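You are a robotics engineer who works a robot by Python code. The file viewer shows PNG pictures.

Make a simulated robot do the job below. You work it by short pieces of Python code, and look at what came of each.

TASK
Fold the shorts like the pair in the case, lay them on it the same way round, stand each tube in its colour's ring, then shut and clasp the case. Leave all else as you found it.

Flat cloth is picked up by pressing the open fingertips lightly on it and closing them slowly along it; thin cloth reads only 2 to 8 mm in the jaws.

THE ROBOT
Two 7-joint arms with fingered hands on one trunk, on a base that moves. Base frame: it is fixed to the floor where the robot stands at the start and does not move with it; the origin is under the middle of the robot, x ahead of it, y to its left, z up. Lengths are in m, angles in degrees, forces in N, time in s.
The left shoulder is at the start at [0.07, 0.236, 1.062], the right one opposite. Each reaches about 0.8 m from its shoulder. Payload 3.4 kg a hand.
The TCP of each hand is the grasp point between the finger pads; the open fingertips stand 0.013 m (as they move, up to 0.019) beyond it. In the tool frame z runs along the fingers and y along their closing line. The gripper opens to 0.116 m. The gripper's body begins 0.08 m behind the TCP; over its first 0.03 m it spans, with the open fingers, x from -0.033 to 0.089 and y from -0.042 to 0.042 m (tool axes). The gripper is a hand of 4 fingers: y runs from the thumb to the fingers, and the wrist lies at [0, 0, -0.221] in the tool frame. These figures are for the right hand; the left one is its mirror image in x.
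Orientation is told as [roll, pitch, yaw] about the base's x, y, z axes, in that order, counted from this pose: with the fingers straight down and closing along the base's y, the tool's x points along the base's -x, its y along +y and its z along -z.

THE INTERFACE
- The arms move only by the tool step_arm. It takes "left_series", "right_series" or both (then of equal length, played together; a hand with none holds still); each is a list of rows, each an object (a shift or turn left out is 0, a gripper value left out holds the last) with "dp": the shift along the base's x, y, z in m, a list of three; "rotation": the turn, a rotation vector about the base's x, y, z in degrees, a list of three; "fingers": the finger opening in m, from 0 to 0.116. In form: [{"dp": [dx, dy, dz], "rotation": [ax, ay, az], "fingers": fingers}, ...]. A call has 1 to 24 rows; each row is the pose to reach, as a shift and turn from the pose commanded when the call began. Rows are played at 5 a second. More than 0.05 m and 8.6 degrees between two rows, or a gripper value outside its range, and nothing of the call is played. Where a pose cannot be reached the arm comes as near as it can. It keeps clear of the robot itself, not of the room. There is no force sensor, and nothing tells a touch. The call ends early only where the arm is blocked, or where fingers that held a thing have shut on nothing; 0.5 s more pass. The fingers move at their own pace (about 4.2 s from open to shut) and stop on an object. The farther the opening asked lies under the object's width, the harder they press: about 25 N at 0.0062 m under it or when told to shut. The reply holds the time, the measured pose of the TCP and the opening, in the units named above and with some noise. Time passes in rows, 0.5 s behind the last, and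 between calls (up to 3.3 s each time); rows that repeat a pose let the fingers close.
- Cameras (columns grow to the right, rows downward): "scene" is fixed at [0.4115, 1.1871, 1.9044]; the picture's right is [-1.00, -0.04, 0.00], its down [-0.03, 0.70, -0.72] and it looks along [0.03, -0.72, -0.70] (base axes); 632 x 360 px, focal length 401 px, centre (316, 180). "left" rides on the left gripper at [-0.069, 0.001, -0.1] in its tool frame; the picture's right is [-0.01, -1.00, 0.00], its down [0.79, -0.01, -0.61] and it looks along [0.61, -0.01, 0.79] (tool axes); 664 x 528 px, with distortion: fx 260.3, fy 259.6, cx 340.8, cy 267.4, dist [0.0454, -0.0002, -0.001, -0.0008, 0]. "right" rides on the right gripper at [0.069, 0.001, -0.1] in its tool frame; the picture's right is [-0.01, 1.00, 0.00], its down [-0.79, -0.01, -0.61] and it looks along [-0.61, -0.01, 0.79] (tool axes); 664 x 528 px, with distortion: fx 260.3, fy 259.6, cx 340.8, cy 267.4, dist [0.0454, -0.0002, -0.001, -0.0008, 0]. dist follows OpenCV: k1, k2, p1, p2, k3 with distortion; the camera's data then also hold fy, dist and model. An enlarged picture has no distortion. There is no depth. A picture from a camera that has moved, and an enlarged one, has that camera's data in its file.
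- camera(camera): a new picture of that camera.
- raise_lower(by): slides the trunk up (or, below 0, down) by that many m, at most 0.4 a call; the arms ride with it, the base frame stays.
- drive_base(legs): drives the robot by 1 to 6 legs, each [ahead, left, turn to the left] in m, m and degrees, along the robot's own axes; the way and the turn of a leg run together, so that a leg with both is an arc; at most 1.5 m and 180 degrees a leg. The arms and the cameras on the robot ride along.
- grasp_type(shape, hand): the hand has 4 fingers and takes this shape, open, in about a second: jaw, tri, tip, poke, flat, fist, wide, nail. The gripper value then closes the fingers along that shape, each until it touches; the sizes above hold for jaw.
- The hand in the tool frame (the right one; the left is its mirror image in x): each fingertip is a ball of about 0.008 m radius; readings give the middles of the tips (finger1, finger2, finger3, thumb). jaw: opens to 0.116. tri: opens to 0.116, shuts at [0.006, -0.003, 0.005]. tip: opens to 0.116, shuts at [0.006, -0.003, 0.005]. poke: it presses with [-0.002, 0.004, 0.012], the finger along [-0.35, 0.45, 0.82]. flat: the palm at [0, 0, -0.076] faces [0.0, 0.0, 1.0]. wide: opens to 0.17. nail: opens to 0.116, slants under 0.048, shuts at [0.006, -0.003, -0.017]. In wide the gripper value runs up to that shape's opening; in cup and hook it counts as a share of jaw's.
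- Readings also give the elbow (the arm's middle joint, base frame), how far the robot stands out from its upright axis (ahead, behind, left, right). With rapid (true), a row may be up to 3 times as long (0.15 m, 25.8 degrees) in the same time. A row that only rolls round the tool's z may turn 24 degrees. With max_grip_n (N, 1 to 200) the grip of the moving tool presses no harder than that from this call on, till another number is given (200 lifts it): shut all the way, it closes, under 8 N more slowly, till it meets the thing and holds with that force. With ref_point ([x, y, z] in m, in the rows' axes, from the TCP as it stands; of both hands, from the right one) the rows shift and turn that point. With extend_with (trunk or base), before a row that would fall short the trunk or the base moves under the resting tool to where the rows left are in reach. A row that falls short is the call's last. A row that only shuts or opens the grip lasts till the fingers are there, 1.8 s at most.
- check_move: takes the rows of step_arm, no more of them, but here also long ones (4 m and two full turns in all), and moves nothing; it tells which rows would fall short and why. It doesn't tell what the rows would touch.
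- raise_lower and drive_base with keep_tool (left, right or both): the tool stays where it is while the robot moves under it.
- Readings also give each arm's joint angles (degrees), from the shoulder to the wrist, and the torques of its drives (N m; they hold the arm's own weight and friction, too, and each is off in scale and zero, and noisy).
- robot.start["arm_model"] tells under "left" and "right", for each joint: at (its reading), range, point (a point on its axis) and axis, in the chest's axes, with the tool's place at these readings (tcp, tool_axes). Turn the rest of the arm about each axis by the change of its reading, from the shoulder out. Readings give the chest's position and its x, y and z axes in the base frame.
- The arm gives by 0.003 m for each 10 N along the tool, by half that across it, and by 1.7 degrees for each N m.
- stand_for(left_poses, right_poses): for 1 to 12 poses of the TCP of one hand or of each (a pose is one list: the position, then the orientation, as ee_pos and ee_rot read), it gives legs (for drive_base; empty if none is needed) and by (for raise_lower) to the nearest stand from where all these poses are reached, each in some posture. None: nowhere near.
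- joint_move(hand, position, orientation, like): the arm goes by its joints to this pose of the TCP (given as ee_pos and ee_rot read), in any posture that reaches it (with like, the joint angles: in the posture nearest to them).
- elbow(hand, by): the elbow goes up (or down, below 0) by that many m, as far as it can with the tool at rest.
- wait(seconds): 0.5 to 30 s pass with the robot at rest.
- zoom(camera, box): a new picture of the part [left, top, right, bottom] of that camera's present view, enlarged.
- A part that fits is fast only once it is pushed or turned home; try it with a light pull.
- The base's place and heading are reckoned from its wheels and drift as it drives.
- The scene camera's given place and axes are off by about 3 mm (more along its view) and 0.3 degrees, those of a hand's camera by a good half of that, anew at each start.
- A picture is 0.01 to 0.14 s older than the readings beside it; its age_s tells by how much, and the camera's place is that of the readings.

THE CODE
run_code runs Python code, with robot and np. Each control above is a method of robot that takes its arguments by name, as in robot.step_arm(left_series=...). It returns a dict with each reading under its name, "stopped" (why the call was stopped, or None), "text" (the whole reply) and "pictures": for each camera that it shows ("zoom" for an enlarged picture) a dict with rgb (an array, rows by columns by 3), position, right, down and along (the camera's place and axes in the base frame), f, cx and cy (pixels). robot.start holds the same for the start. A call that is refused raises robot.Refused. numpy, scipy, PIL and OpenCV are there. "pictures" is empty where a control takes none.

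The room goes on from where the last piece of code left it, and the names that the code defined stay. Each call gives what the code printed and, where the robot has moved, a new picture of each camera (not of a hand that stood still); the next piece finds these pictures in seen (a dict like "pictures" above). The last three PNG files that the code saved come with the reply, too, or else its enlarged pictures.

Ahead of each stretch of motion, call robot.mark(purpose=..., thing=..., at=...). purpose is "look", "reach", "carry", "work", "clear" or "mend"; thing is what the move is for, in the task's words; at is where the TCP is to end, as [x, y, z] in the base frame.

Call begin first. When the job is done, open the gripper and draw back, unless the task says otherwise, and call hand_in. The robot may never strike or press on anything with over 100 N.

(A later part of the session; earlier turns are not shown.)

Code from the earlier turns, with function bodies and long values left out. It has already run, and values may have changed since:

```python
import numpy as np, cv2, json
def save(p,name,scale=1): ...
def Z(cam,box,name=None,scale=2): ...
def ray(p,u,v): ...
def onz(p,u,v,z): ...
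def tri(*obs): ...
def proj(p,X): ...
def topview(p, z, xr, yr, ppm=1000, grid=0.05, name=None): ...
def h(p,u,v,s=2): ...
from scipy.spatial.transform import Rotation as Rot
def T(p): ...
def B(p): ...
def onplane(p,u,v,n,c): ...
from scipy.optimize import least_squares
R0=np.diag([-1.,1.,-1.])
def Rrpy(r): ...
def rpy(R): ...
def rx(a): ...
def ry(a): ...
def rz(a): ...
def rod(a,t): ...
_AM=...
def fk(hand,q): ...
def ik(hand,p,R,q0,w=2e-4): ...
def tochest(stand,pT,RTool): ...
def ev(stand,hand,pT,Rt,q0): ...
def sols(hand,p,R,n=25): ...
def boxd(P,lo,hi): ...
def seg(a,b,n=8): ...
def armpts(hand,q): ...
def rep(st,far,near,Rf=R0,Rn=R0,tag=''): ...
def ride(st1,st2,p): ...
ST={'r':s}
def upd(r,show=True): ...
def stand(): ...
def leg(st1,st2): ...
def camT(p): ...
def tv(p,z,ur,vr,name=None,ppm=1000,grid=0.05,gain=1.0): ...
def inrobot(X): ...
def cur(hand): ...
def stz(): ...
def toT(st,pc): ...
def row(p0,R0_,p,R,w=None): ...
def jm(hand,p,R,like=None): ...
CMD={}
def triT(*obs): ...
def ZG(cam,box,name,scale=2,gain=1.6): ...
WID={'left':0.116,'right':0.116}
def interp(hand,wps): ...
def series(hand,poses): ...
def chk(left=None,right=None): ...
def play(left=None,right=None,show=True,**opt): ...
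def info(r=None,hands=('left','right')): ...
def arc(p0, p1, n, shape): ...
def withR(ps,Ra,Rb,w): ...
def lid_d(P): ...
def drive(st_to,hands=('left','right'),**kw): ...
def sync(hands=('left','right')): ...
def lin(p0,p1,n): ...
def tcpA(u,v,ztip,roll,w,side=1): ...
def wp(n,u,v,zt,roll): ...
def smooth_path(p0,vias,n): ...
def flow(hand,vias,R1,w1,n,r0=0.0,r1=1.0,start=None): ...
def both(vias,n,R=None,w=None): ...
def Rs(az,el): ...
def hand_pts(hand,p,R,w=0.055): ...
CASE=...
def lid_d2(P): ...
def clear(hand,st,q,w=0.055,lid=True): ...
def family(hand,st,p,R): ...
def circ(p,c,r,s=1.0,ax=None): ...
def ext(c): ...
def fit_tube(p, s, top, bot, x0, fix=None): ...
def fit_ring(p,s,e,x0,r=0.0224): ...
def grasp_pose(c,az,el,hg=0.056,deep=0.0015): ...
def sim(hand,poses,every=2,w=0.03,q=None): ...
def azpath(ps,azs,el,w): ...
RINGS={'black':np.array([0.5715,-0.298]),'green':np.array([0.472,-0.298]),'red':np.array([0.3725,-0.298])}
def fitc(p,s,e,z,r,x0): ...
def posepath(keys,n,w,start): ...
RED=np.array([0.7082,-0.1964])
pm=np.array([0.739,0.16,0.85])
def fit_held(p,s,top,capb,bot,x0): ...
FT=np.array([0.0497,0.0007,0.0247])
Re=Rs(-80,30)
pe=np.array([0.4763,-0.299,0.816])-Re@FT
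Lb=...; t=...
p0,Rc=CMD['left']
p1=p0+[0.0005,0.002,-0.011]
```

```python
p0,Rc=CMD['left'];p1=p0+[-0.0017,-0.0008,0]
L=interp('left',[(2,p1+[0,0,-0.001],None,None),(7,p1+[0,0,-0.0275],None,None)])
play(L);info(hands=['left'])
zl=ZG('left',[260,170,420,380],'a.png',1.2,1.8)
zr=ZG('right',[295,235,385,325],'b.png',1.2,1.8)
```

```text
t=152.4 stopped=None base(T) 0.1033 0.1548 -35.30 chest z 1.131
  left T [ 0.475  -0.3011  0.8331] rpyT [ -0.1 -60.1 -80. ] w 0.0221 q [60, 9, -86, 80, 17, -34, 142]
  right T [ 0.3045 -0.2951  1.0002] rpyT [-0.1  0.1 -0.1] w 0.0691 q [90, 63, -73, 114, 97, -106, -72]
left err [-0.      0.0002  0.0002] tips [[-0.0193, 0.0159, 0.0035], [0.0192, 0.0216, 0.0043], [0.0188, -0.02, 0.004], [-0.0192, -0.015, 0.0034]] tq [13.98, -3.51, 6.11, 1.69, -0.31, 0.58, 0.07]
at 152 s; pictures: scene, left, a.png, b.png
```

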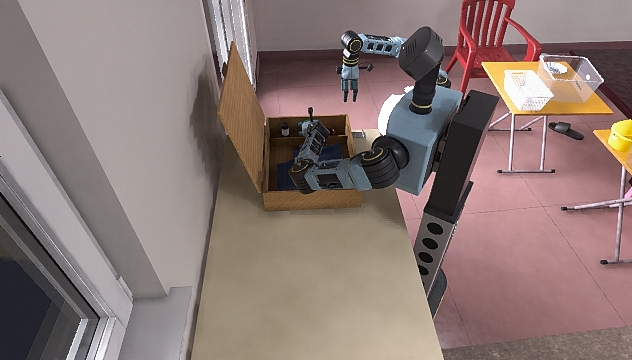

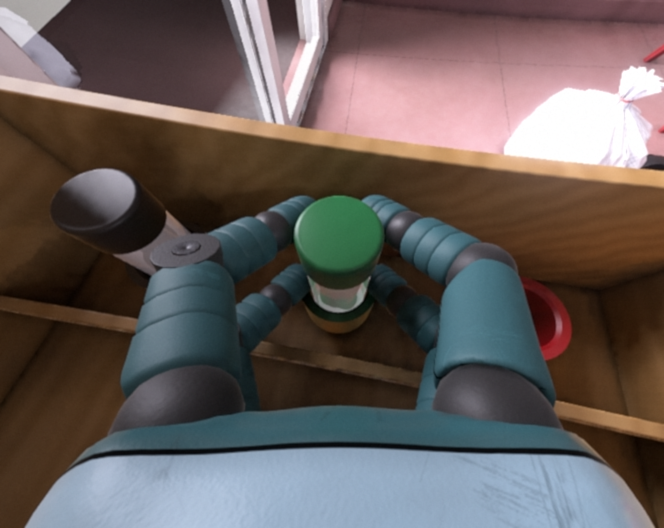

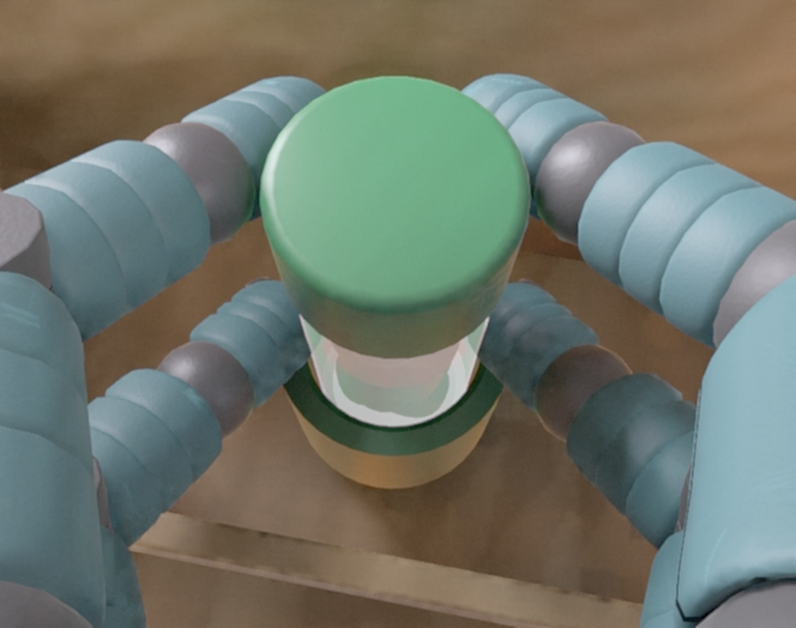

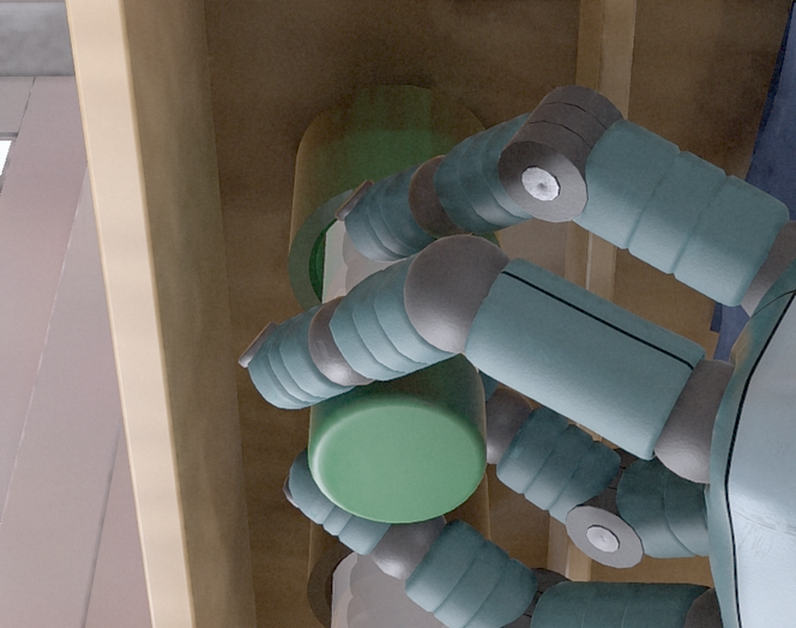

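```python
p0,Rc=CMD['left']
robot.mark(purpose='clear',thing='green tube',at=B(p0).tolist())
play([(p0,Rc,0.048)]*2);info(hands=['left'])
zr=ZG('right',[295,235,385,325],'b.png',1.2,1.8)
zG2=ZG('scene',[212,36,277,126],'a.png',2,1.2)
zk2=ZG('scene',[345,120,385,190],'c.png',2,1.2)
```

```text
t=153.8 stopped=None base(T) 0.1033 0.1548 -35.30 chest z 1.131
  left T [ 0.4749 -0.3011  0.833 ] rpyT [ -0.1 -60.1 -80. ] w 0.0475 q [60, 9, -86, 80, 17, -34, 142]
  right T [ 0.3045 -0.2951  1.0001] rpyT [-0.1  0.1 -0.1] w 0.0691 q [90, 63, -73, 114, 97, -106, -72]
left err [-0.0001  0.0002  0.0001] tips [[-0.0195, 0.032, 0.0046], [0.0191, 0.0322, 0.0051], [0.0185, -0.0324, 0.0051], [-0.0185, -0.0313, 0.0052]] tq [14.61, -2.64, 6.17, 1.94, -0.25, 0.54, 0.09]
at 154 s; pictures: scene, left, b.png, a.png, c.png
```

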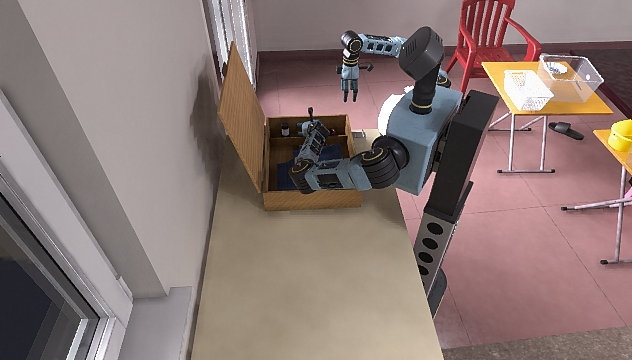

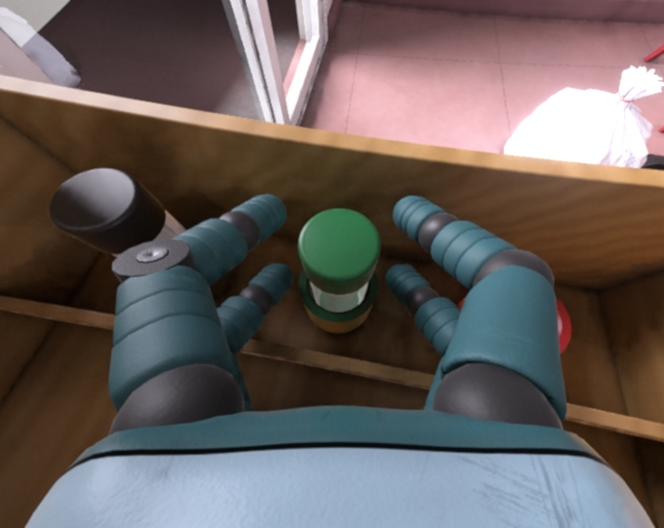

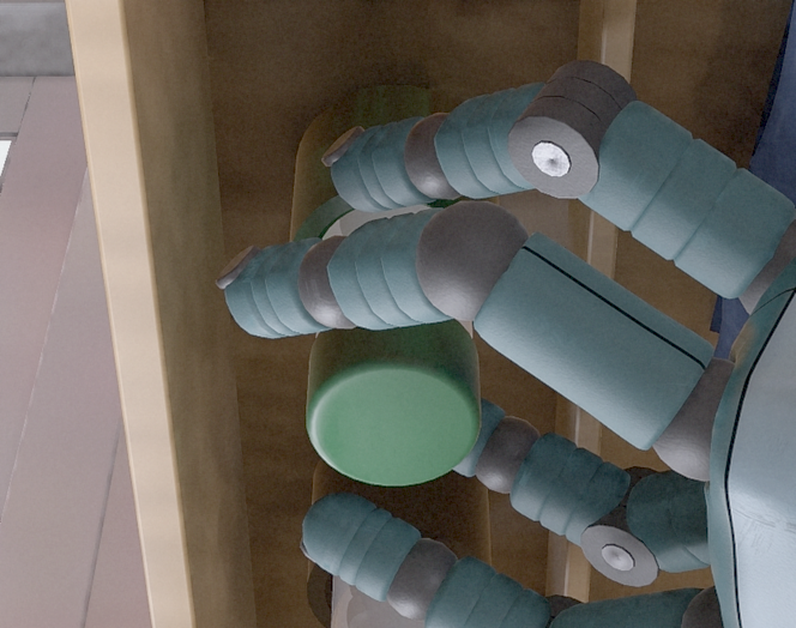

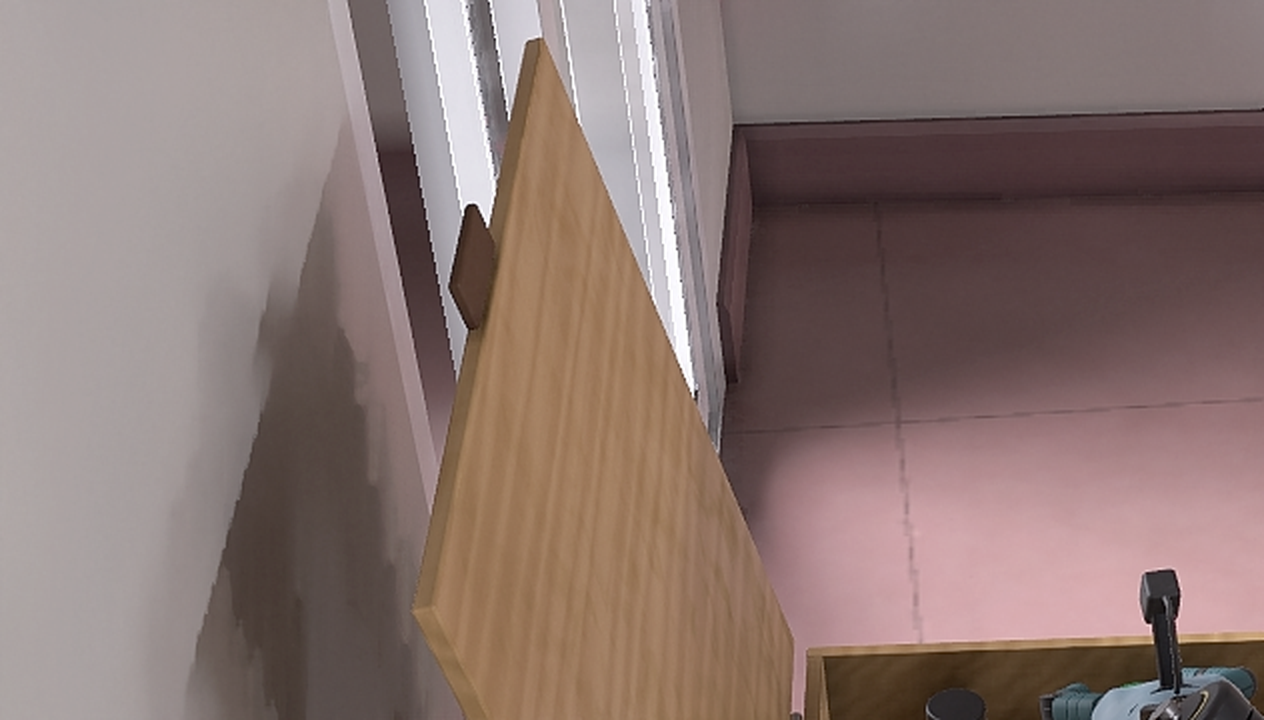

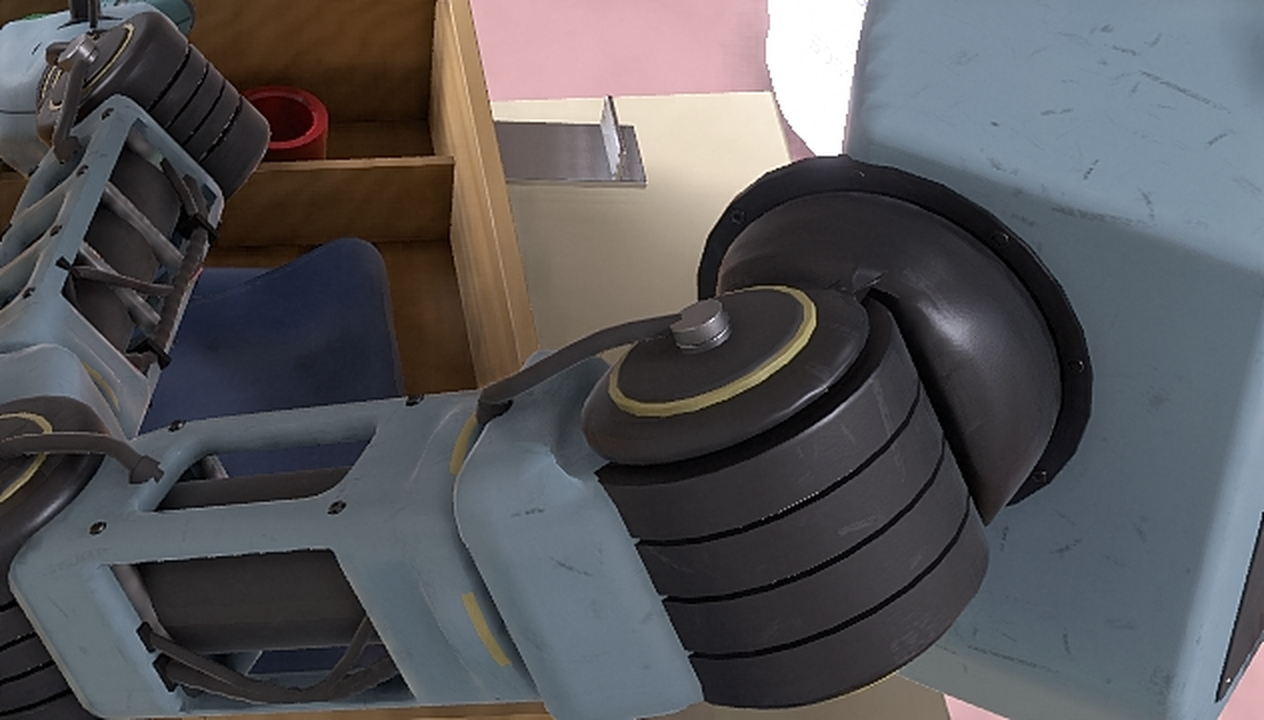

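```python
print(RED,RINGS)
info()
```

```text
[ 0.7082 -0.1964] {'black': array([ 0.5715, -0.298 ]), 'green': array([ 0.472, -0.298]), 'red': array([ 0.3725, -0.298 ])}
left err [-0.0001  0.0002  0.0001] tips [[-0.0195, 0.032, 0.0046], [0.0191, 0.0322, 0.0051], [0.0185, -0.0324, 0.0051], [-0.0185, -0.0313, 0.0052]] tq [14.61, -2.64, 6.17, 1.94, -0.25, 0.54, 0.09]
right err [-0.0001 -0.0001 -0.0001] tips [[0.0186, 0.0426, 0.0049], [-0.0195, 0.042, 0.0047], [-0.0189, -0.0418, 0.0056], [0.0186, -0.0419, 0.0047]] tq [9.26, 0.22, 6.25, -0.67, -0.02, -0.04, -0.01]
at 154 s; pictures: none, as the robot has not moved
```

```python
from PIL import Image
ps=robot.camera(camera='scene')['pictures']['scene']
pl=robot.camera(camera='left')['pictures']['left']
pr=robot.camera(camera='right')['pictures']['right']
Image.fromarray(ps['rgb']).resize((1264,720),Image.LANCZOS).save('s.png')
Image.fromarray(pl['rgb']).save('l.png')
Image.fromarray(pr['rgb']).save('r.png')
```

```text
at 154 s; pictures: s.png, l.png, r.png
```

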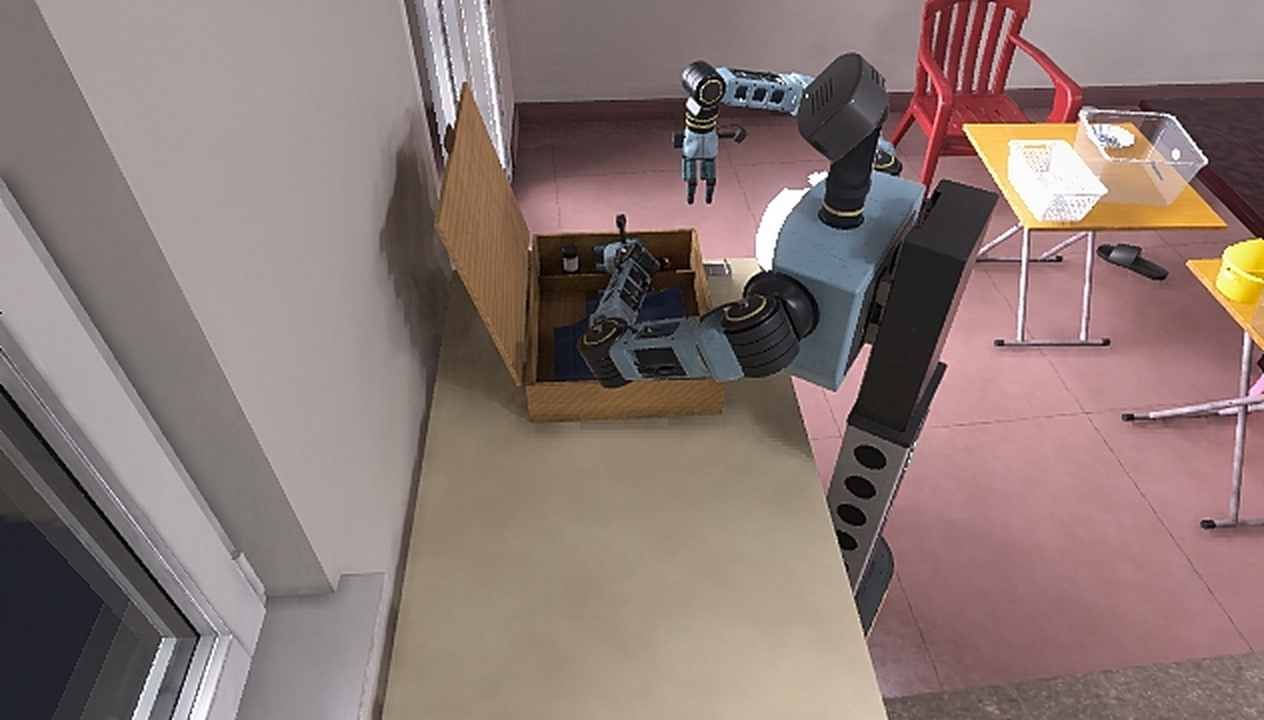

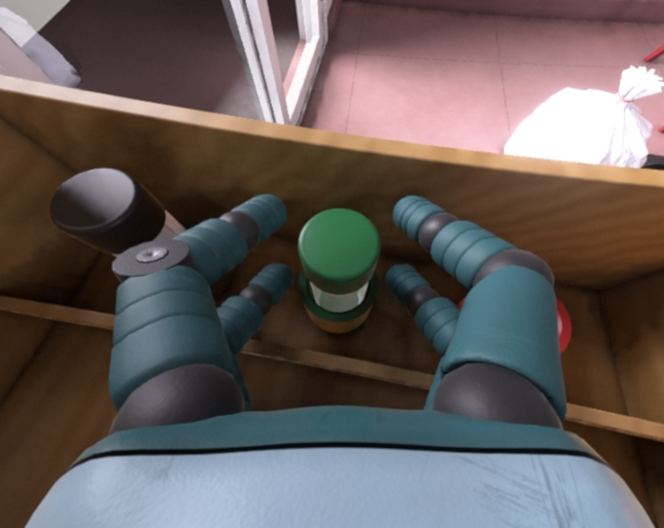

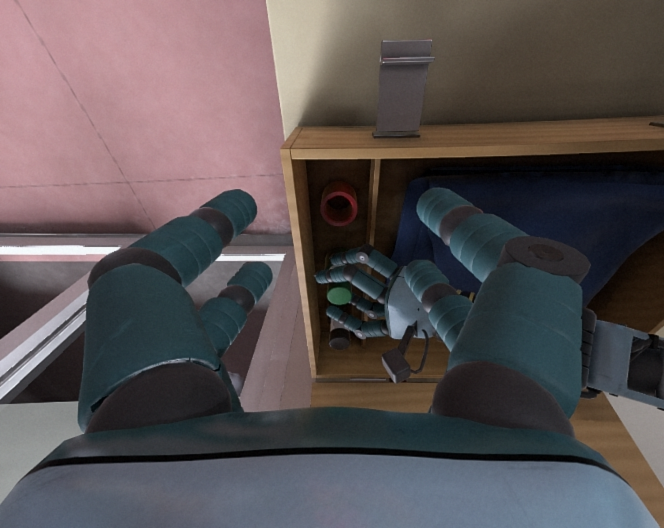

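```python
print(CASE, _AM['left'][5], _AM['right'][5])
print(stz(),CMD,WID)
```

```text
[((0.294, 0.111, 0.76), (0.658, 0.122, 0.861)), ((0.294, -0.342, 0.76), (0.658, -0.331, 0.861)), ((0.294, -0.342, 0.76), (0.305, 0.122, 0.861)), ((0.646, -0.342, 0.76), (0.658, 0.122, 0.861)), ((0.3, -0.254, 0.76), (0.65, -0.247, 0.811)), ((0.33, -0.24, 0.76), (0.61, 0.09, 0.803))] [[ -66.  170.]
 [ -23.  147.]
 [-147.  147.]
 [   2.  144.]
 [-164.  164.]
 [-115.  115.]
 [-172.  172.]] [[ -66.  170.]
 [ -23.  147.]
 [-147.  147.]
 [   2.  144.]
 [-164.  164.]
 [-115.  115.]
 [-172.  172.]]
(np.float64(0.10326776499586382), np.float64(0.15475638504681816), np.float64(-35.3), 1.1312) {'right': (array([ 0.3046, -0.295 ,  1.0002]), array([[-1.    ,  0.0017, -0.0017],
       [ 0.0017,  1.    , -0.0017],
       [ 0.0017, -0.0017, -1.    ]])), 'left': (array([ 0.475 , -0.3013,  0.8329]), array([[-0.0868,  0.9848,  0.1504],
       [ 0.4924,  0.1736, -0.8529],
       [-0.866 ,  0.    , -0.5   ]]))} {'left': 0.048, 'right': np.float64(0.068)}
at 154 s; pictures: none, as the robot has not moved
```

```python
HG=np.array([0.660,0,0.862])
def lidax(th):
    t=np.radians(th);return np.array([-np.cos(t),0,np.sin(t)]),np.array([np.sin(t),0,np.cos(t)])
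def lid_dist(P,th):
    d,n=lidax(th);X=np.atleast_2d(P)-HG;L=np.stack([X@d,X[:,1],X@n],1)
    return np.minimum(boxd(L,np.array([0,-0.342,0]),np.array([0.365,0.122,0.011])),boxd(L,np.array([0.36,-0.145,0]),np.array([0.395,-0.075,0.011])))
def lidpose(th,tau,r=0.30,vin=0.102,off=0.005,skew=0):
    d,n=lidax(th);t=np.radians(tau);z=-np.array([0,1.,0])*np.cos(t)-n*np.sin(t);x=-d;y=np.cross(z,x)
    R=np.stack([x,y,z],1)
    if skew: R=Rot.from_rotvec(np.radians(skew)*n).as_matrix()@R
    c=HG+r*d+off*n+[0,vin,0]
    return c-0.005*R[:,2],R
def clr(hand,st,q,w,th,handlid=True):
    p,R,pts=fk(hand,q);P,r=hand_pts(hand,toT(st,p),rz(st[2])@R,w)
    A=np.array([toT(st,x) for x in np.vstack([seg(pts[1],pts[3],8),seg(pts[3],pts[5],8)])]);ra=np.r_[[0.055]*8,0.065,[0.05]*7]
    PP=np.vstack([P,A]);rr=np.r_[r,ra]
    c=min((boxd(PP,np.array(lo),np.array(hi))-rr).min() for lo,hi in CASE)
    return dict(case=round(float(c),3),lidH=round(float((lid_dist(P,th)-r).min()),3),lidA=round(float((lid_dist(A,th)-ra).min()),3),wall=round(float((0.865-PP[:,0]-rr).min()),3),el=toT(st,pts[3]).round(2).tolist())
_,_,pts=fk('right',np.array(ST['r']['right_joint angles']));print(pts.round(3),np.linalg.norm(pts[3]-pts[1]),np.linalg.norm(pts[5]-pts[3]))
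print(lidpose(104,-25)[1].round(2),Rs(-65,13).round(2))
for zc in (1.25,1.33,1.40):
    st=(0.14,-0.03,0,zc);print('zc',zc)
    for nm,p,R,w in (('take',[0.708,-0.196,0.835],rz(-180)@R0,0.05),('ins',[0.374,-0.298,0.852],rz(-90)@R0,0.03)):
        for q in family('right',st,p,R): print(' ',nm,q.round(0),clr('right',st,q,w,60))
```

```text
[[ 0.068 -0.17   0.   ]
 [ 0.068 -0.236  0.   ]
 [ 0.106 -0.309 -0.   ]
 [ 0.218 -0.467  0.008]
 [ 0.297 -0.411  0.037]
 [ 0.418 -0.253  0.092]
 [ 0.418 -0.253  0.037]] 0.2750965354603875 0.3048211648957317
[[-0.24  0.88  0.41]
 [-0.    0.42 -0.91]
 [-0.97 -0.22 -0.1 ]] [[-0.1   0.91  0.41]
 [ 0.2   0.42 -0.88]
 [-0.97  0.   -0.22]]
zc 1.25
  take [  83.   17. -121.   54.  -75.   60.  -56.] {'case': 0.02, 'lidH': 0.009, 'lidA': -0.041, 'wall': 0.065, 'el': [0.47, -0.32, 1.2]}
  take [ 72.  21. -97.  54. -96.  70. -55.] {'case': 0.02, 'lidH': 0.009, 'lidA': -0.05, 'wall': 0.065, 'el': [0.46, -0.34, 1.17]}
  take [  64.   21.  -81.   54. -109.   76.  -56.] {'case': 0.02, 'lidH': 0.009, 'lidA': -0.05, 'wall': 0.065, 'el': [0.45, -0.34, 1.14]}
  take [  54.   17.  -59.   54. -128.   84.  -61.] {'case': 0.02, 'lidH': 0.009, 'lidA': -0.043, 'wall': 0.065, 'el': [0.44, -0.32, 1.11]}
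  take [ 41. -14.  11.  54. -18. -93.  90.] {'case': 0.02, 'lidH': 0.009, 'lidA': -0.041, 'wall': 0.065, 'el': [0.4, -0.2, 1.07]}
  take [  90.   11. -141.   54.  126.  -52.  120.] {'case': 0.02, 'lidH': 0.009, 'lidA': -0.018, 'wall': 0.065, 'el': [0.48, -0.3, 1.23]}
  take [  76.   20. -106.   54.   92.  -66.  125.] {'case': 0.02, 'lidH': 0.009, 'lidA': -0.053, 'wall': 0.065, 'el': [0.47, -0.33, 1.18]}
  take [ 62.  20. -77.  54.  67. -77. 123.] {'case': 0.02, 'lidH': 0.009, 'lidA': -0.05, 'wall': 0.065, 'el': [0.45, -0.33, 1.13]}
  take [ 50.  14. -49.  54.  43. -87. 116.] {'case': 0.02, 'lidH': 0.009, 'lidA': -0.05, 'wall': 0.065, 'el': [0.43, -0.31, 1.09]}
  take [ 44.   6. -28.  54.  23. -92. 108.] {'case': 0.02, 'lidH': 0.009, 'lidA': -0.048, 'wall': 0.065, 'el': [0.42, -0.28, 1.07]}
zc 1.33
  take [  66.    7. -109.   28.  -82.   59.  -67.] {'case': 0.02, 'lidH': 0.009, 'lidA': -0.044, 'wall': 0.065, 'el': [0.46, -0.27, 1.21]}
  take [  60.    7.  -87.   28. -104.   64.  -68.] {'case': 0.02, 'lidH': 0.009, 'lidA': -0.05, 'wall': 0.065, 'el': [0.45, -0.27, 1.2]}
  take [  56.    7.  -70.   28. -120.   68.  -69.] {'case': 0.02, 'lidH': 0.009, 'lidA': -0.047, 'wall': 0.065, 'el': [0.44, -0.27, 1.19]}
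  take [  51.    4.  -48.   28. -140.   71.  -72.] {'case': 0.02, 'lidH': 0.009, 'lidA': -0.049, 'wall': 0.065, 'el': [0.44, -0.26, 1.17]}
  take [ 47.  -8.   4.  28.  -9. -74.  96.] {'case': 0.02, 'lidH': 0.009, 'lidA': -0.05, 'wall': 0.065, 'el': [0.43, -0.23, 1.17]}
  take [ 60.   7. -84.  28.  73. -65. 112.] {'case': 0.02, 'lidH': 0.009, 'lidA': -0.05, 'wall': 0.065, 'el': [0.45, -0.27, 1.19]}
  take [ 55.   6. -66.  28.  57. -68. 110.] {'case': 0.02, 'lidH': 0.009, 'lidA': -0.045, 'wall': 0.065, 'el': [0.44, -0.27, 1.18]}
  take [ 52.   4. -50.  28.  42. -71. 108.] {'case': 0.02, 'lidH': 0.009, 'lidA': -0.048, 'wall': 0.065, 'el': [0.44, -0.26, 1.18]}
  take [ 49.   1. -32.  28.  25. -73. 104.] {'case': 0.02, 'lidH': 0.009, 'lidA': -0.05, 'wall': 0.065, 'el': [0.43, -0.25, 1.17]}
  ins [  35.   75.  -93.  128. -141.   59. -112.] {'case': 0.005, 'lidH': 0.082, 'lidA': 0.092, 'wall': 0.431, 'el': [0.26, -0.52, 1.25]}
  ins [ 27.  75. -84. 128.  39. -60.  66.] {'case': 0.005, 'lidH': 0.082, 'lidA': 0.092, 'wall': 0.431, 'el': [0.26, -0.52, 1.24]}
  ins [  2.  72. -57. 128.  37. -65.  60.] {'case': 0.005, 'lidH': 0.082, 'lidA': 0.092, 'wall': 0.431, 'el': [0.23, -0.52, 1.22]}
zc 1.4
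  ins [  37.   65. -102.  113. -145.   51. -108.] {'case': 0.005, 'lidH': 0.082, 'lidA': 0.086, 'wall': 0.431, 'el': [0.29, -0.5, 1.28]}
  ins [  50.   63. -117.  113.   35.  -48.   78.] {'case': 0.005, 'lidH': 0.082, 'lidA': 0.078, 'wall': 0.431, 'el': [0.31, -0.5, 1.29]}
  ins [ 35.  65. -99. 113.  35. -51.  71.] {'case': 0.005, 'lidH': 0.082, 'lidA': 0.087, 'wall': 0.431, 'el': [0.29, -0.5, 1.28]}
  ins [ 16.  65. -77. 113.  34. -55.  63.] {'case': 0.005, 'lidH': 0.082, 'lidA': 0.092, 'wall': 0.431, 'el': [0.25, -0.5, 1.27]}
  ins [  1.  62. -61. 113.  32. -59.  57.] {'case': 0.005, 'lidH': 0.082, 'lidA': 0.092, 'wall': 0.431, 'el': [0.23, -0.5, 1.25]}
at 154 s; pictures: none, as the robot has not moved
```

```python
def tau_of(th): return float(np.interp(th,[0,35,70,104],[22,15,0,-20]))
for zc in (1.25,1.31):
    st=(0.15,-0.03,0,zc);print('zc',zc)
    p,R=lidpose(104,tau_of(104))
    for q in family('left',st,p,R):
        print(' top',q.round(0),clr('left',st,q,0.022,104))
        if abs(q[4])<60 and q[6]>0:
            qq=q.copy()
            for th in np.arange(100,-1,-5):
                qq,e=ik('left',*tochest(st,*lidpose(th,tau_of(th))),qq)
                if th in(70,35,5): print('      ',th,qq.round(0),'%.4f'%e,clr('left',st,qq,0.022,th))
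```

```text
zc 1.25
 top [ 110.   51. -134.   85. -145.  -48.  -18.] {'case': 0.262, 'lidH': 0.003, 'lidA': 0.156, 'wall': 0.088, 'el': [0.4, 0.41, 1.3]}
 top [  57.   55.  -57.   85.  -28.   47. -159.] {'case': 0.262, 'lidH': 0.003, 'lidA': 0.156, 'wall': 0.088, 'el': [0.37, 0.42, 1.17]}
 top [  44.   48.  -37.   85.  -46.   52. -149.] {'case': 0.262, 'lidH': 0.003, 'lidA': 0.156, 'wall': 0.088, 'el': [0.37, 0.4, 1.13]}
 top [  36.   36.  -19.   85.  -64.   62. -141.] {'case': 0.261, 'lidH': 0.003, 'lidA': 0.156, 'wall': 0.088, 'el': [0.37, 0.36, 1.08]}
 top [  33.   18.    2.   85.  -86.   79. -136.] {'case': 0.186, 'lidH': 0.003, 'lidA': 0.156, 'wall': 0.088, 'el': [0.38, 0.29, 1.05]}
 top [ 108.   52. -131.   85.   32.   48.  164.] {'case': 0.262, 'lidH': 0.003, 'lidA': 0.156, 'wall': 0.088, 'el': [0.4, 0.41, 1.29]}
       70 [ 110.   74. -132.  110.   13.   59.  133.] 0.0000 {'case': 0.242, 'lidH': 0.004, 'lidA': 0.156, 'wall': 0.243, 'el': [0.32, 0.46, 1.27]}
       35 [ 101.   91. -136.  128.  -20.   55.  102.] 0.0000 {'case': 0.135, 'lidH': 0.003, 'lidA': 0.156, 'wall': 0.354, 'el': [0.24, 0.48, 1.23]}
       5 [  78.   81. -142.  122.   -7.   35.   37.] 0.0000 {'case': 0.004, 'lidH': 0.003, 'lidA': 0.156, 'wall': 0.431, 'el': [0.27, 0.47, 1.22]}
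 top [ 51.  53. -49.  85. 145. -48.  25.] {'case': 0.262, 'lidH': 0.003, 'lidA': 0.156, 'wall': 0.088, 'el': [0.37, 0.41, 1.15]}
 top [ 36.  37. -20.  85. 117. -61.  39.] {'case': 0.262, 'lidH': 0.003, 'lidA': 0.156, 'wall': 0.088, 'el': [0.37, 0.36, 1.09]}
 top [ 33.  14.   5.  85.  90. -82.  44.] {'case': 0.175, 'lidH': 0.003, 'lidA': 0.156, 'wall': 0.088, 'el': [0.39, 0.28, 1.05]}
zc 1.31
 top [ 100.   49. -131.   80. -144.  -51.  -25.] {'case': 0.262, 'lidH': 0.003, 'lidA': 0.156, 'wall': 0.088, 'el': [0.41, 0.4, 1.33]}
 top [  40.   46.  -39.   80.  -42.   53. -159.] {'case': 0.262, 'lidH': 0.003, 'lidA': 0.156, 'wall': 0.088, 'el': [0.37, 0.39, 1.17]}
 top [  32.   35.  -21.   80.  -60.   61. -151.] {'case': 0.262, 'lidH': 0.003, 'lidA': 0.156, 'wall': 0.088, 'el': [0.36, 0.36, 1.13]}
 top [  29.   16.    3.   80.  -86.   79. -145.] {'case': 0.216, 'lidH': 0.003, 'lidA': 0.156, 'wall': 0.088, 'el': [0.37, 0.28, 1.09]}
 top [ 102.   48. -135.   80.   40.   52.  153.] {'case': 0.262, 'lidH': 0.003, 'lidA': 0.156, 'wall': 0.088, 'el': [0.42, 0.4, 1.33]}
       70 [ 104.   67. -137.  104.   19.   61.  120.] 0.0000 {'case': 0.242, 'lidH': 0.004, 'lidA': 0.156, 'wall': 0.243, 'el': [0.34, 0.45, 1.32]}
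       35 [  93.   80. -140.  119.   -9.   52.   84.] 0.0000 {'case': 0.135, 'lidH': 0.003, 'lidA': 0.156, 'wall': 0.354, 'el': [0.28, 0.47, 1.29]}
       5 [  59.   70. -131.  109.    6.   37.   24.] 0.0000 {'case': 0.004, 'lidH': 0.003, 'lidA': 0.156, 'wall': 0.431, 'el': [0.31, 0.46, 1.24]}
 top [ 39.  44. -36.  80. 135. -54.  23.] {'case': 0.262, 'lidH': 0.003, 'lidA': 0.156, 'wall': 0.088, 'el': [0.37, 0.38, 1.16]}
 top [ 32.  35. -20.  80. 119. -62.  29.] {'case': 0.262, 'lidH': 0.003, 'lidA': 0.156, 'wall': 0.088, 'el': [0.36, 0.35, 1.13]}
at 154 s; pictures: none, as the robot has not moved
```

```python
def ik_el(hand,st,p,R,q0,j3):
    rg=_AM[hand][5];pc,Rc=tochest(st,p,R)
    def f(q):
        pp,RR,_=fk(hand,q);return np.r_[pp-pc,0.2*Rot.from_matrix(RR@Rc.T).as_rotvec(),0.01*np.radians(q[2]-j3),1e-5*np.radians(q-q0)]
    r=least_squares(f,q0,x_scale=50);return r.x,np.linalg.norm(r.fun[:6])
st=(0.15,-0.03,0,1.31)
for skew in (-30,-15,0,15,30):
    for tau in (-20,0):
        p,R=lidpose(104,tau,skew=skew);out=[]
        for j3 in(-70,-95,-120):
            q,e=ik_el('left',st,p,R,np.array([80,50,j3,80,10,45,170.]),j3);out.append(q.round(0).astype(int).tolist())
        print(skew,tau,R[:,2].round(2),out)
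```

```text
-30 -20 [ 0.45 -0.81  0.37] [[47, 48, -70, 76, 25, 53, 157], [63, 50, -95, 76, 44, 59, 147], [79, 46, -120, 76, 61, 67, 140]]
-30 0 [ 0.12 -0.87  0.49] [[55, 27, -70, 35, 12, 89, 169], [63, 28, -95, 35, 33, 92, 163], [70, 26, -120, 35, 55, 96, 158]]
-15 -20 [ 0.39 -0.91  0.15] [[52, 52, -70, 79, 7, 48, 169], [69, 54, -95, 79, 27, 50, 158], [86, 50, -120, 79, 46, 56, 148]]
-15 0 [ 0.06 -0.97  0.25] [[59, 32, -70, 41, -2, 84, 175], [69, 33, -95, 41, 19, 85, 168], [78, 31, -120, 41, 40, 89, 162]]
0 -20 [ 0.33 -0.94 -0.08] [[59, 54, -70, 80, -15, 46, 186], [76, 56, -95, 80, 6, 45, 173], [93, 52, -120, 80, 26, 48, 161]]
0 0 [-0. -1.  0.] [[65, 35, -70, 44, -16, 83, 183], [75, 36, -95, 44, 4, 82, 176], [85, 33, -120, 44, 25, 84, 168]]
15 -20 [ 0.27 -0.91 -0.32] [[65, 54, -70, 81, -36, 50, 202], [83, 55, -95, 81, -17, 46, 191], [100, 52, -120, 81, 4, 45, 177]]
15 0 [-0.06 -0.97 -0.25] [[71, 35, -70, 45, -31, 84, 191], [81, 36, -95, 45, -11, 81, 184], [91, 33, -120, 45, 10, 81, 176]]
30 -20 [ 0.22 -0.81 -0.54] [[72, 51, -70, 80, -55, 58, 214], [89, 52, -95, 80, -38, 51, 205], [106, 49, -120, 80, -17, 46, 194]]
30 0 [-0.12 -0.87 -0.49] [[77, 32, -70, 44, -46, 88, 198], [87, 33, -95, 44, -26, 84, 192], [96, 30, -120, 44, -4, 82, 184]]
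at 154 s; pictures: none, as the robot has not moved
```

```python
ST2=(0.15,-0.03,0,1.31)
def fkT(hand,st,q):
    p,R,_=fk(hand,q);return toT(st,p),rz(st[2])@R
st=stz();q0=np.array(ST['r']['left_joint angles']);p0,Ra=CMD['left']
# carry pose expressed at the final stand
pg,Rg=lidpose(104,-20,skew=-15);print('grasp',pg.round(3))
pc_,Rc_=np.array([0.575,0.16,1.17]),Rs(-62,0)
qc,e=ik_el('left',ST2,pc_,Rc_,np.array([70,60,-95,100,25,40,155.]),-95);print(qc.round(0),e,fkT('left',st,qc)[0].round(3))
p1=p0+np.array([-0.008,0.045,0.06]);q1,e=ik('left',*tochest(st,p1,Ra),q0);print(q1.round(0))
p2=p0+np.array([0.0,0.11,0.125]);q2,e=ik('left',*tochest(st,p2,Rs(-82,24)),q1);print(q2.round(0))
from scipy.interpolate import PchipInterpolator as PI
def jpath(hand,st,Q,ts,n,w,end=None):
    f=PI(ts,np.array(Q),axis=0);out=[];qs=[]
    pa,Ra=CMD[hand];pf,Rf=fkT(hand,st,Q[0]);dp=pa-pf;dR=Rot.from_matrix(Ra@Rf.T).as_rotvec()
    w0=WID[hand]
    for i in range(1,n+1):
        t=i/n;t=t*t*(3-2*t)*0.5+0.5*t;q=f(t);p,R=fkT(hand,st,q)
        out.append((p+dp,Rot.from_rotvec(dR).as_matrix()@R,w0+(w-w0)*i/n));qs.append(q)
    return out,qs
L,qs=jpath('left',st,[q0,q1,q2,qc],[0,0.25,0.48,1],18,0.048)
for (p,R,w),q in zip(L,qs): print(p.round(3),R[:,2].round(2),q.round(0),{k:float(v) for k,v in clear('left',st,q,0.048).items()})
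t=chk(L)
```

```text
grasp [0.735 0.107 1.151]
[ 66.  94. -95. 123.  21.  37. 137.] 8.009354382687764e-10 [0.56  0.064 0.991]
[ 63.  20. -84.  99.  22. -44. 142.]
[ 65.  36. -80. 119.  22. -43. 143.]
[ 0.474 -0.297  0.84 ] [ 0.15 -0.85 -0.51] [ 60.  10. -86.  82.  18. -36. 142.] {'case': 0.005, 'lid': 0.134, 'wall': 0.298, 'table': 0.055}
[ 0.474 -0.291  0.849] [ 0.16 -0.84 -0.51] [ 61.  11. -86.  85.  19. -38. 142.] {'case': 0.012, 'lid': 0.132, 'wall': 0.293, 'table': 0.064}
[ 0.474 -0.282  0.859] [ 0.17 -0.84 -0.52] [ 62.  13. -86.  89.  20. -40. 142.] {'case': 0.023, 'lid': 0.13, 'wall': 0.287, 'table': 0.074}
[ 0.475 -0.271  0.871] [ 0.17 -0.84 -0.52] [ 63.  16. -85.  93.  21. -42. 142.] {'case': 0.036, 'lid': 0.128, 'wall': 0.28, 'table': 0.086}
[ 0.474 -0.259  0.886] [ 0.16 -0.85 -0.51] [ 63.  19. -85.  97.  21. -44. 142.] {'case': 0.05, 'lid': 0.128, 'wall': 0.273, 'table': 0.101}
[ 0.468 -0.246  0.906] [ 0.13 -0.87 -0.48] [ 64.  22. -84. 103.  22. -44. 143.] {'case': 0.07, 'lid': 0.131, 'wall': 0.265, 'table': 0.12}
[ 0.459 -0.228  0.932] [ 0.1  -0.89 -0.44] [ 64.  27. -82. 110.  22. -43. 143.] {'case': 0.098, 'lid': 0.138, 'wall': 0.258, 'table': 0.147}
[ 0.462 -0.207  0.953] [ 0.1  -0.91 -0.41] [ 64.  32. -81. 116.  22. -43. 143.] {'case': 0.123, 'lid': 0.148, 'wall': 0.251, 'table': 0.167}
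[ 0.492 -0.184  0.953] [ 0.15 -0.9  -0.42] [ 65.  38. -80. 119.  22. -43. 143.] {'case': 0.124, 'lid': 0.144, 'wall': 0.247, 'table': 0.167}
[ 0.526 -0.161  0.949] [ 0.19 -0.89 -0.41] [ 65.  44. -81. 120.  22. -40. 143.] {'case': 0.111, 'lid': 0.112, 'wall': 0.245, 'table': 0.163}
[ 0.551 -0.137  0.948] [ 0.2  -0.9  -0.39] [ 65.  51. -82. 121.  22. -34. 142.] {'case': 0.091, 'lid': 0.087, 'wall': 0.247, 'table': 0.161}
[ 0.569 -0.113  0.948] [ 0.18 -0.92 -0.36] [ 65.  57. -83. 122.  22. -25. 142.] {'case': 0.079, 'lid': 0.068, 'wall': 0.25, 'table': 0.162}
[ 0.579 -0.086  0.951] [ 0.14 -0.94 -0.31] [ 66.  64. -85. 122.  22. -15. 141.] {'case': 0.076, 'lid': 0.056, 'wall': 0.238, 'table': 0.165}
[ 0.584 -0.057  0.956] [ 0.08 -0.96 -0.25] [ 66.  71. -87. 123.  22.  -4. 140.] {'case': 0.069, 'lid': 0.05, 'wall': 0.231, 'table': 0.167}
[ 0.583 -0.026  0.963] [ 0.02 -0.98 -0.19] [ 66.  78. -89. 123.  22.   8. 139.] {'case': 0.063, 'lid': 0.048, 'wall': 0.229, 'table': 0.164}
[0.579 0.007 0.971] [-0.04 -0.99 -0.12] [ 66.  84. -91. 123.  22.  19. 138.] {'case': 0.067, 'lid': 0.051, 'wall': 0.223, 'table': 0.163}
[0.573 0.038 0.98 ] [-0.08 -0.99 -0.06] [ 66.  89. -93. 123.  22.  29. 137.] {'case': 0.08, 'lid': 0.057, 'wall': 0.218, 'table': 0.163}
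[0.566 0.065 0.988] [-0.12 -0.99 -0.  ] [ 66.  94. -95. 123.  21.  37. 137.] {'case': 0.095, 'lid': 0.064, 'wall': 0.217, 'table': 0.163}
every row is in reach
at 154 s; pictures: scene
```

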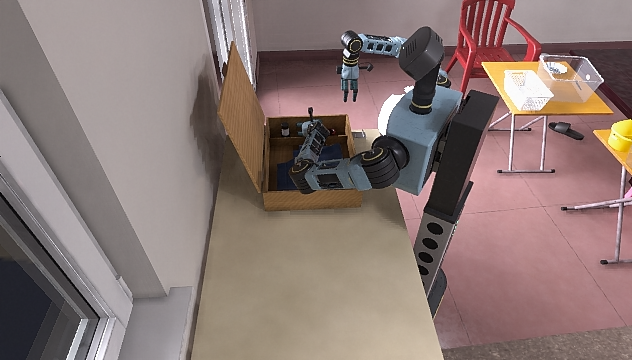

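```python
keys=[(p0+[-0.006,0.04,0.05],-80,30),(np.array([0.495,-0.175,0.95]),-79,25),(np.array([0.555,-0.055,0.975]),-86,14),(np.array([0.567,0.065,0.99]),-97,0)]
L=posepath(keys,17,0.048,(p0,-80,30))
sim('left',L,1,0.048);t=chk(L)
```

```text
1 [ 0.472 -0.293  0.845] [ 60.  11. -86.  83.  18. -36. 142.] 0.0000 {'case': 0.01, 'lid': 0.133, 'wall': 0.295, 'table': 0.057}
2 [ 0.47  -0.282  0.86 ] [ 61.  14. -85.  88.  19. -38. 142.] 0.0000 {'case': 0.023, 'lid': 0.131, 'wall': 0.288, 'table': 0.072}
3 [ 0.469 -0.268  0.876] [ 61.  17. -84.  94.  20. -41. 141.] 0.0000 {'case': 0.037, 'lid': 0.13, 'wall': 0.28, 'table': 0.088}
4 [ 0.47  -0.25   0.894] [ 62.  21. -83. 100.  21. -44. 141.] 0.0000 {'case': 0.055, 'lid': 0.131, 'wall': 0.27, 'table': 0.106}
5 [ 0.475 -0.229  0.914] [ 63.  26. -82. 107.  22. -46. 142.] 0.0000 {'case': 0.077, 'lid': 0.138, 'wall': 0.261, 'table': 0.126}
6 [ 0.484 -0.204  0.934] [ 63.  32. -80. 113.  22. -46. 142.] 0.0000 {'case': 0.103, 'lid': 0.143, 'wall': 0.254, 'table': 0.146}
7 [ 0.494 -0.178  0.949] [ 62.  38. -79. 119.  22. -45. 143.] 0.0000 {'case': 0.118, 'lid': 0.136, 'wall': 0.249, 'table': 0.161}
8 [ 0.507 -0.15   0.957] [ 61.  46. -78. 124.  22. -40. 143.] 0.0000 {'case': 0.124, 'lid': 0.125, 'wall': 0.249, 'table': 0.169}
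9 [ 0.524 -0.122  0.964] [ 61.  55. -77. 127.  23. -32. 141.] 0.0000 {'case': 0.114, 'lid': 0.108, 'wall': 0.254, 'table': 0.175}
10 [ 0.541 -0.093  0.969] [ 61.  63. -78. 128.  25. -21. 139.] 0.0000 {'case': 0.099, 'lid': 0.09, 'wall': 0.263, 'table': 0.181}
11 [ 0.553 -0.064  0.974] [ 61.  71. -80. 128.  26. -11. 137.] 0.0000 {'case': 0.086, 'lid': 0.077, 'wall': 0.255, 'table': 0.183}
12 [ 0.558 -0.037  0.978] [ 61.  77. -82. 129.  26.  -1. 137.] 0.0000 {'case': 0.079, 'lid': 0.072, 'wall': 0.249, 'table': 0.18}
13 [ 0.562 -0.011  0.981] [ 61.  83. -84. 128.  24.   9. 138.] 0.0000 {'case': 0.076, 'lid': 0.067, 'wall': 0.244, 'table': 0.177}
14 [0.564 0.012 0.984] [ 59.  87. -83. 127.  23.  18. 138.] 0.0000 {'case': 0.078, 'lid': 0.063, 'wall': 0.234, 'table': 0.173}
15 [0.566 0.033 0.987] [ 57.  90. -84. 125.  23.  26. 137.] 0.0000 {'case': 0.083, 'lid': 0.06, 'wall': 0.225, 'table': 0.169}
16 [0.567 0.051 0.989] [ 57.  92. -84. 123.  22.  33. 137.] 0.0000 {'case': 0.089, 'lid': 0.058, 'wall': 0.217, 'table': 0.165}
17 [0.567 0.065 0.99 ] [ 56.  93. -85. 122.  22.  38. 136.] 0.0000 {'case': 0.095, 'lid': 0.057, 'wall': 0.211, 'table': 0.162}
every row is in reach
at 154 s; pictures: scene
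```

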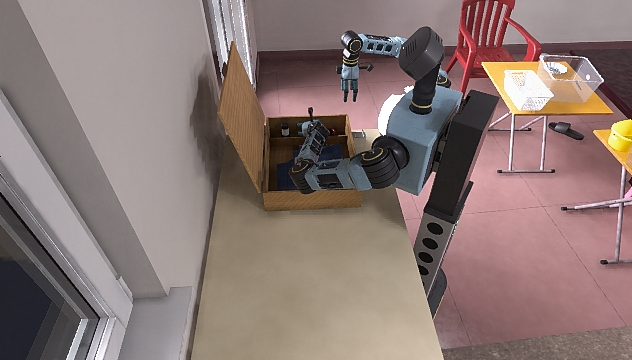

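```python
robot.mark(purpose='clear',thing='green tube',at=B(L[-1][0]).tolist())
r=play(L);info()
zS2=Z('scene',[240,90,380,220],'zS2.png',2)
```

```text
t=158.5 stopped=None base(T) 0.1033 0.1548 -35.30 chest z 1.131
  left T [0.5673 0.0647 0.9898] rpyT [-159.4  -89.8   62.5] w 0.0475 q [61, 93, -90, 122, 22, 38, 136]
  right T [ 0.3052 -0.2941  1.0005] rpyT [-0.2  0.2 -0.1] w 0.0691 q [90, 63, -73, 114, 97, -106, -72]
left err [ 0.0003 -0.0003 -0.0002] tips [[-0.019, 0.0323, 0.0038], [0.0191, 0.0322, 0.0051], [0.0185, -0.0324, 0.0051], [-0.0179, -0.0316, 0.0053]] tq [5.76, 3.79, 5.74, 0.58, 0.35, 0.59, 0.01]
right err [0.0006 0.0009 0.0003] tips [[0.0186, 0.0426, 0.0049], [-0.0195, 0.042, 0.0047], [-0.0189, -0.0418, 0.0056], [0.0186, -0.0419, 0.0047]] tq [9.06, 0.18, 6.33, -0.71, -0.02, -0.01, 0.0]
at 159 s; pictures: scene, left, zS2.png
```

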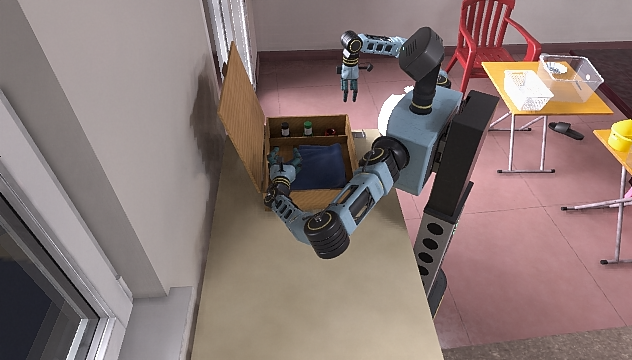

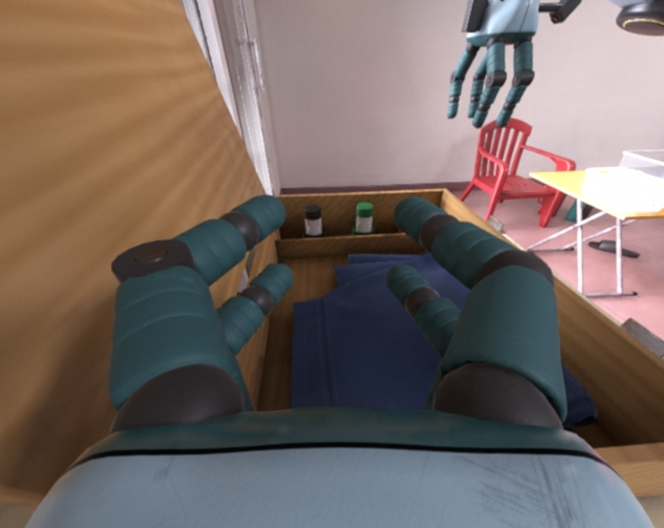

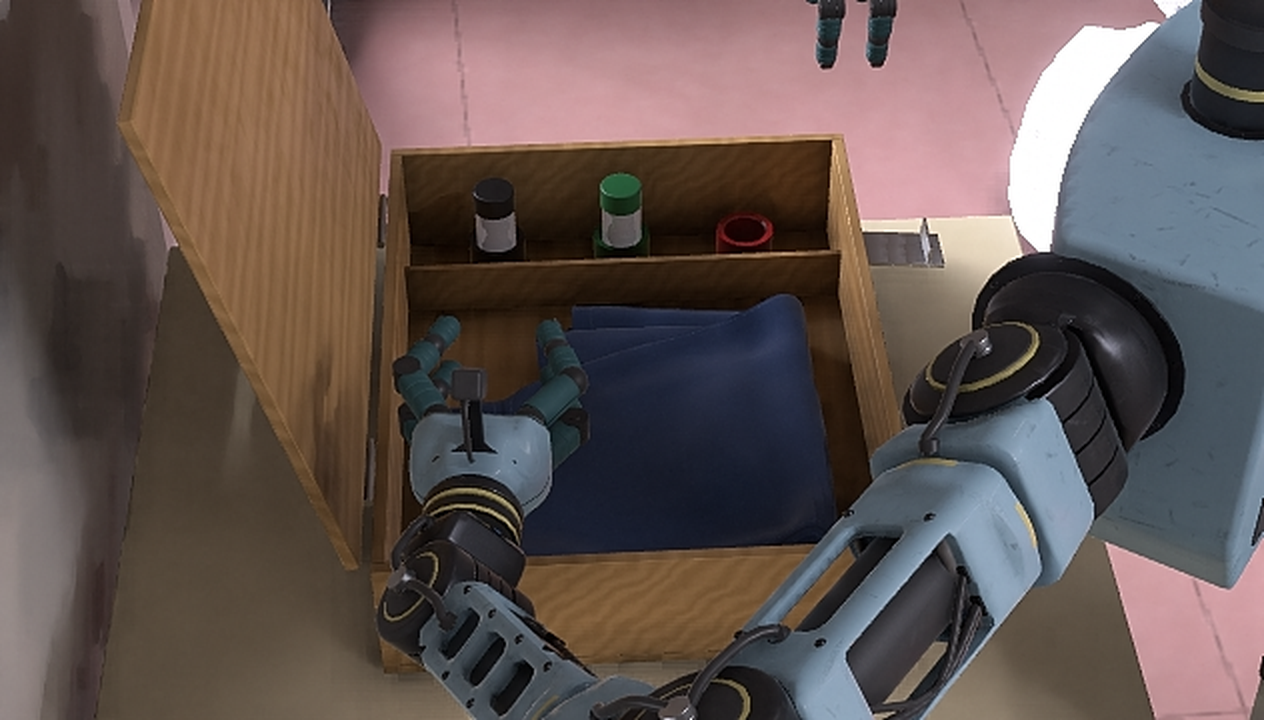

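```python
zH=ZG('scene',[240,150,320,215],'zH.png',2,1.3)
zR=ZG('right',[290,320,450,420],'zR.png',1.6,1.5)
zC=ZG('right',[320,20,480,180],'zC.png',1.6,1.5)
print(zH['rgb'].shape,zR['rgb'].shape,zC['rgb'].shape)
```

```text
(360, 632, 3) (524, 664, 3) (524, 664, 3)
at 159 s; pictures: zH.png, zR.png, zC.png
```

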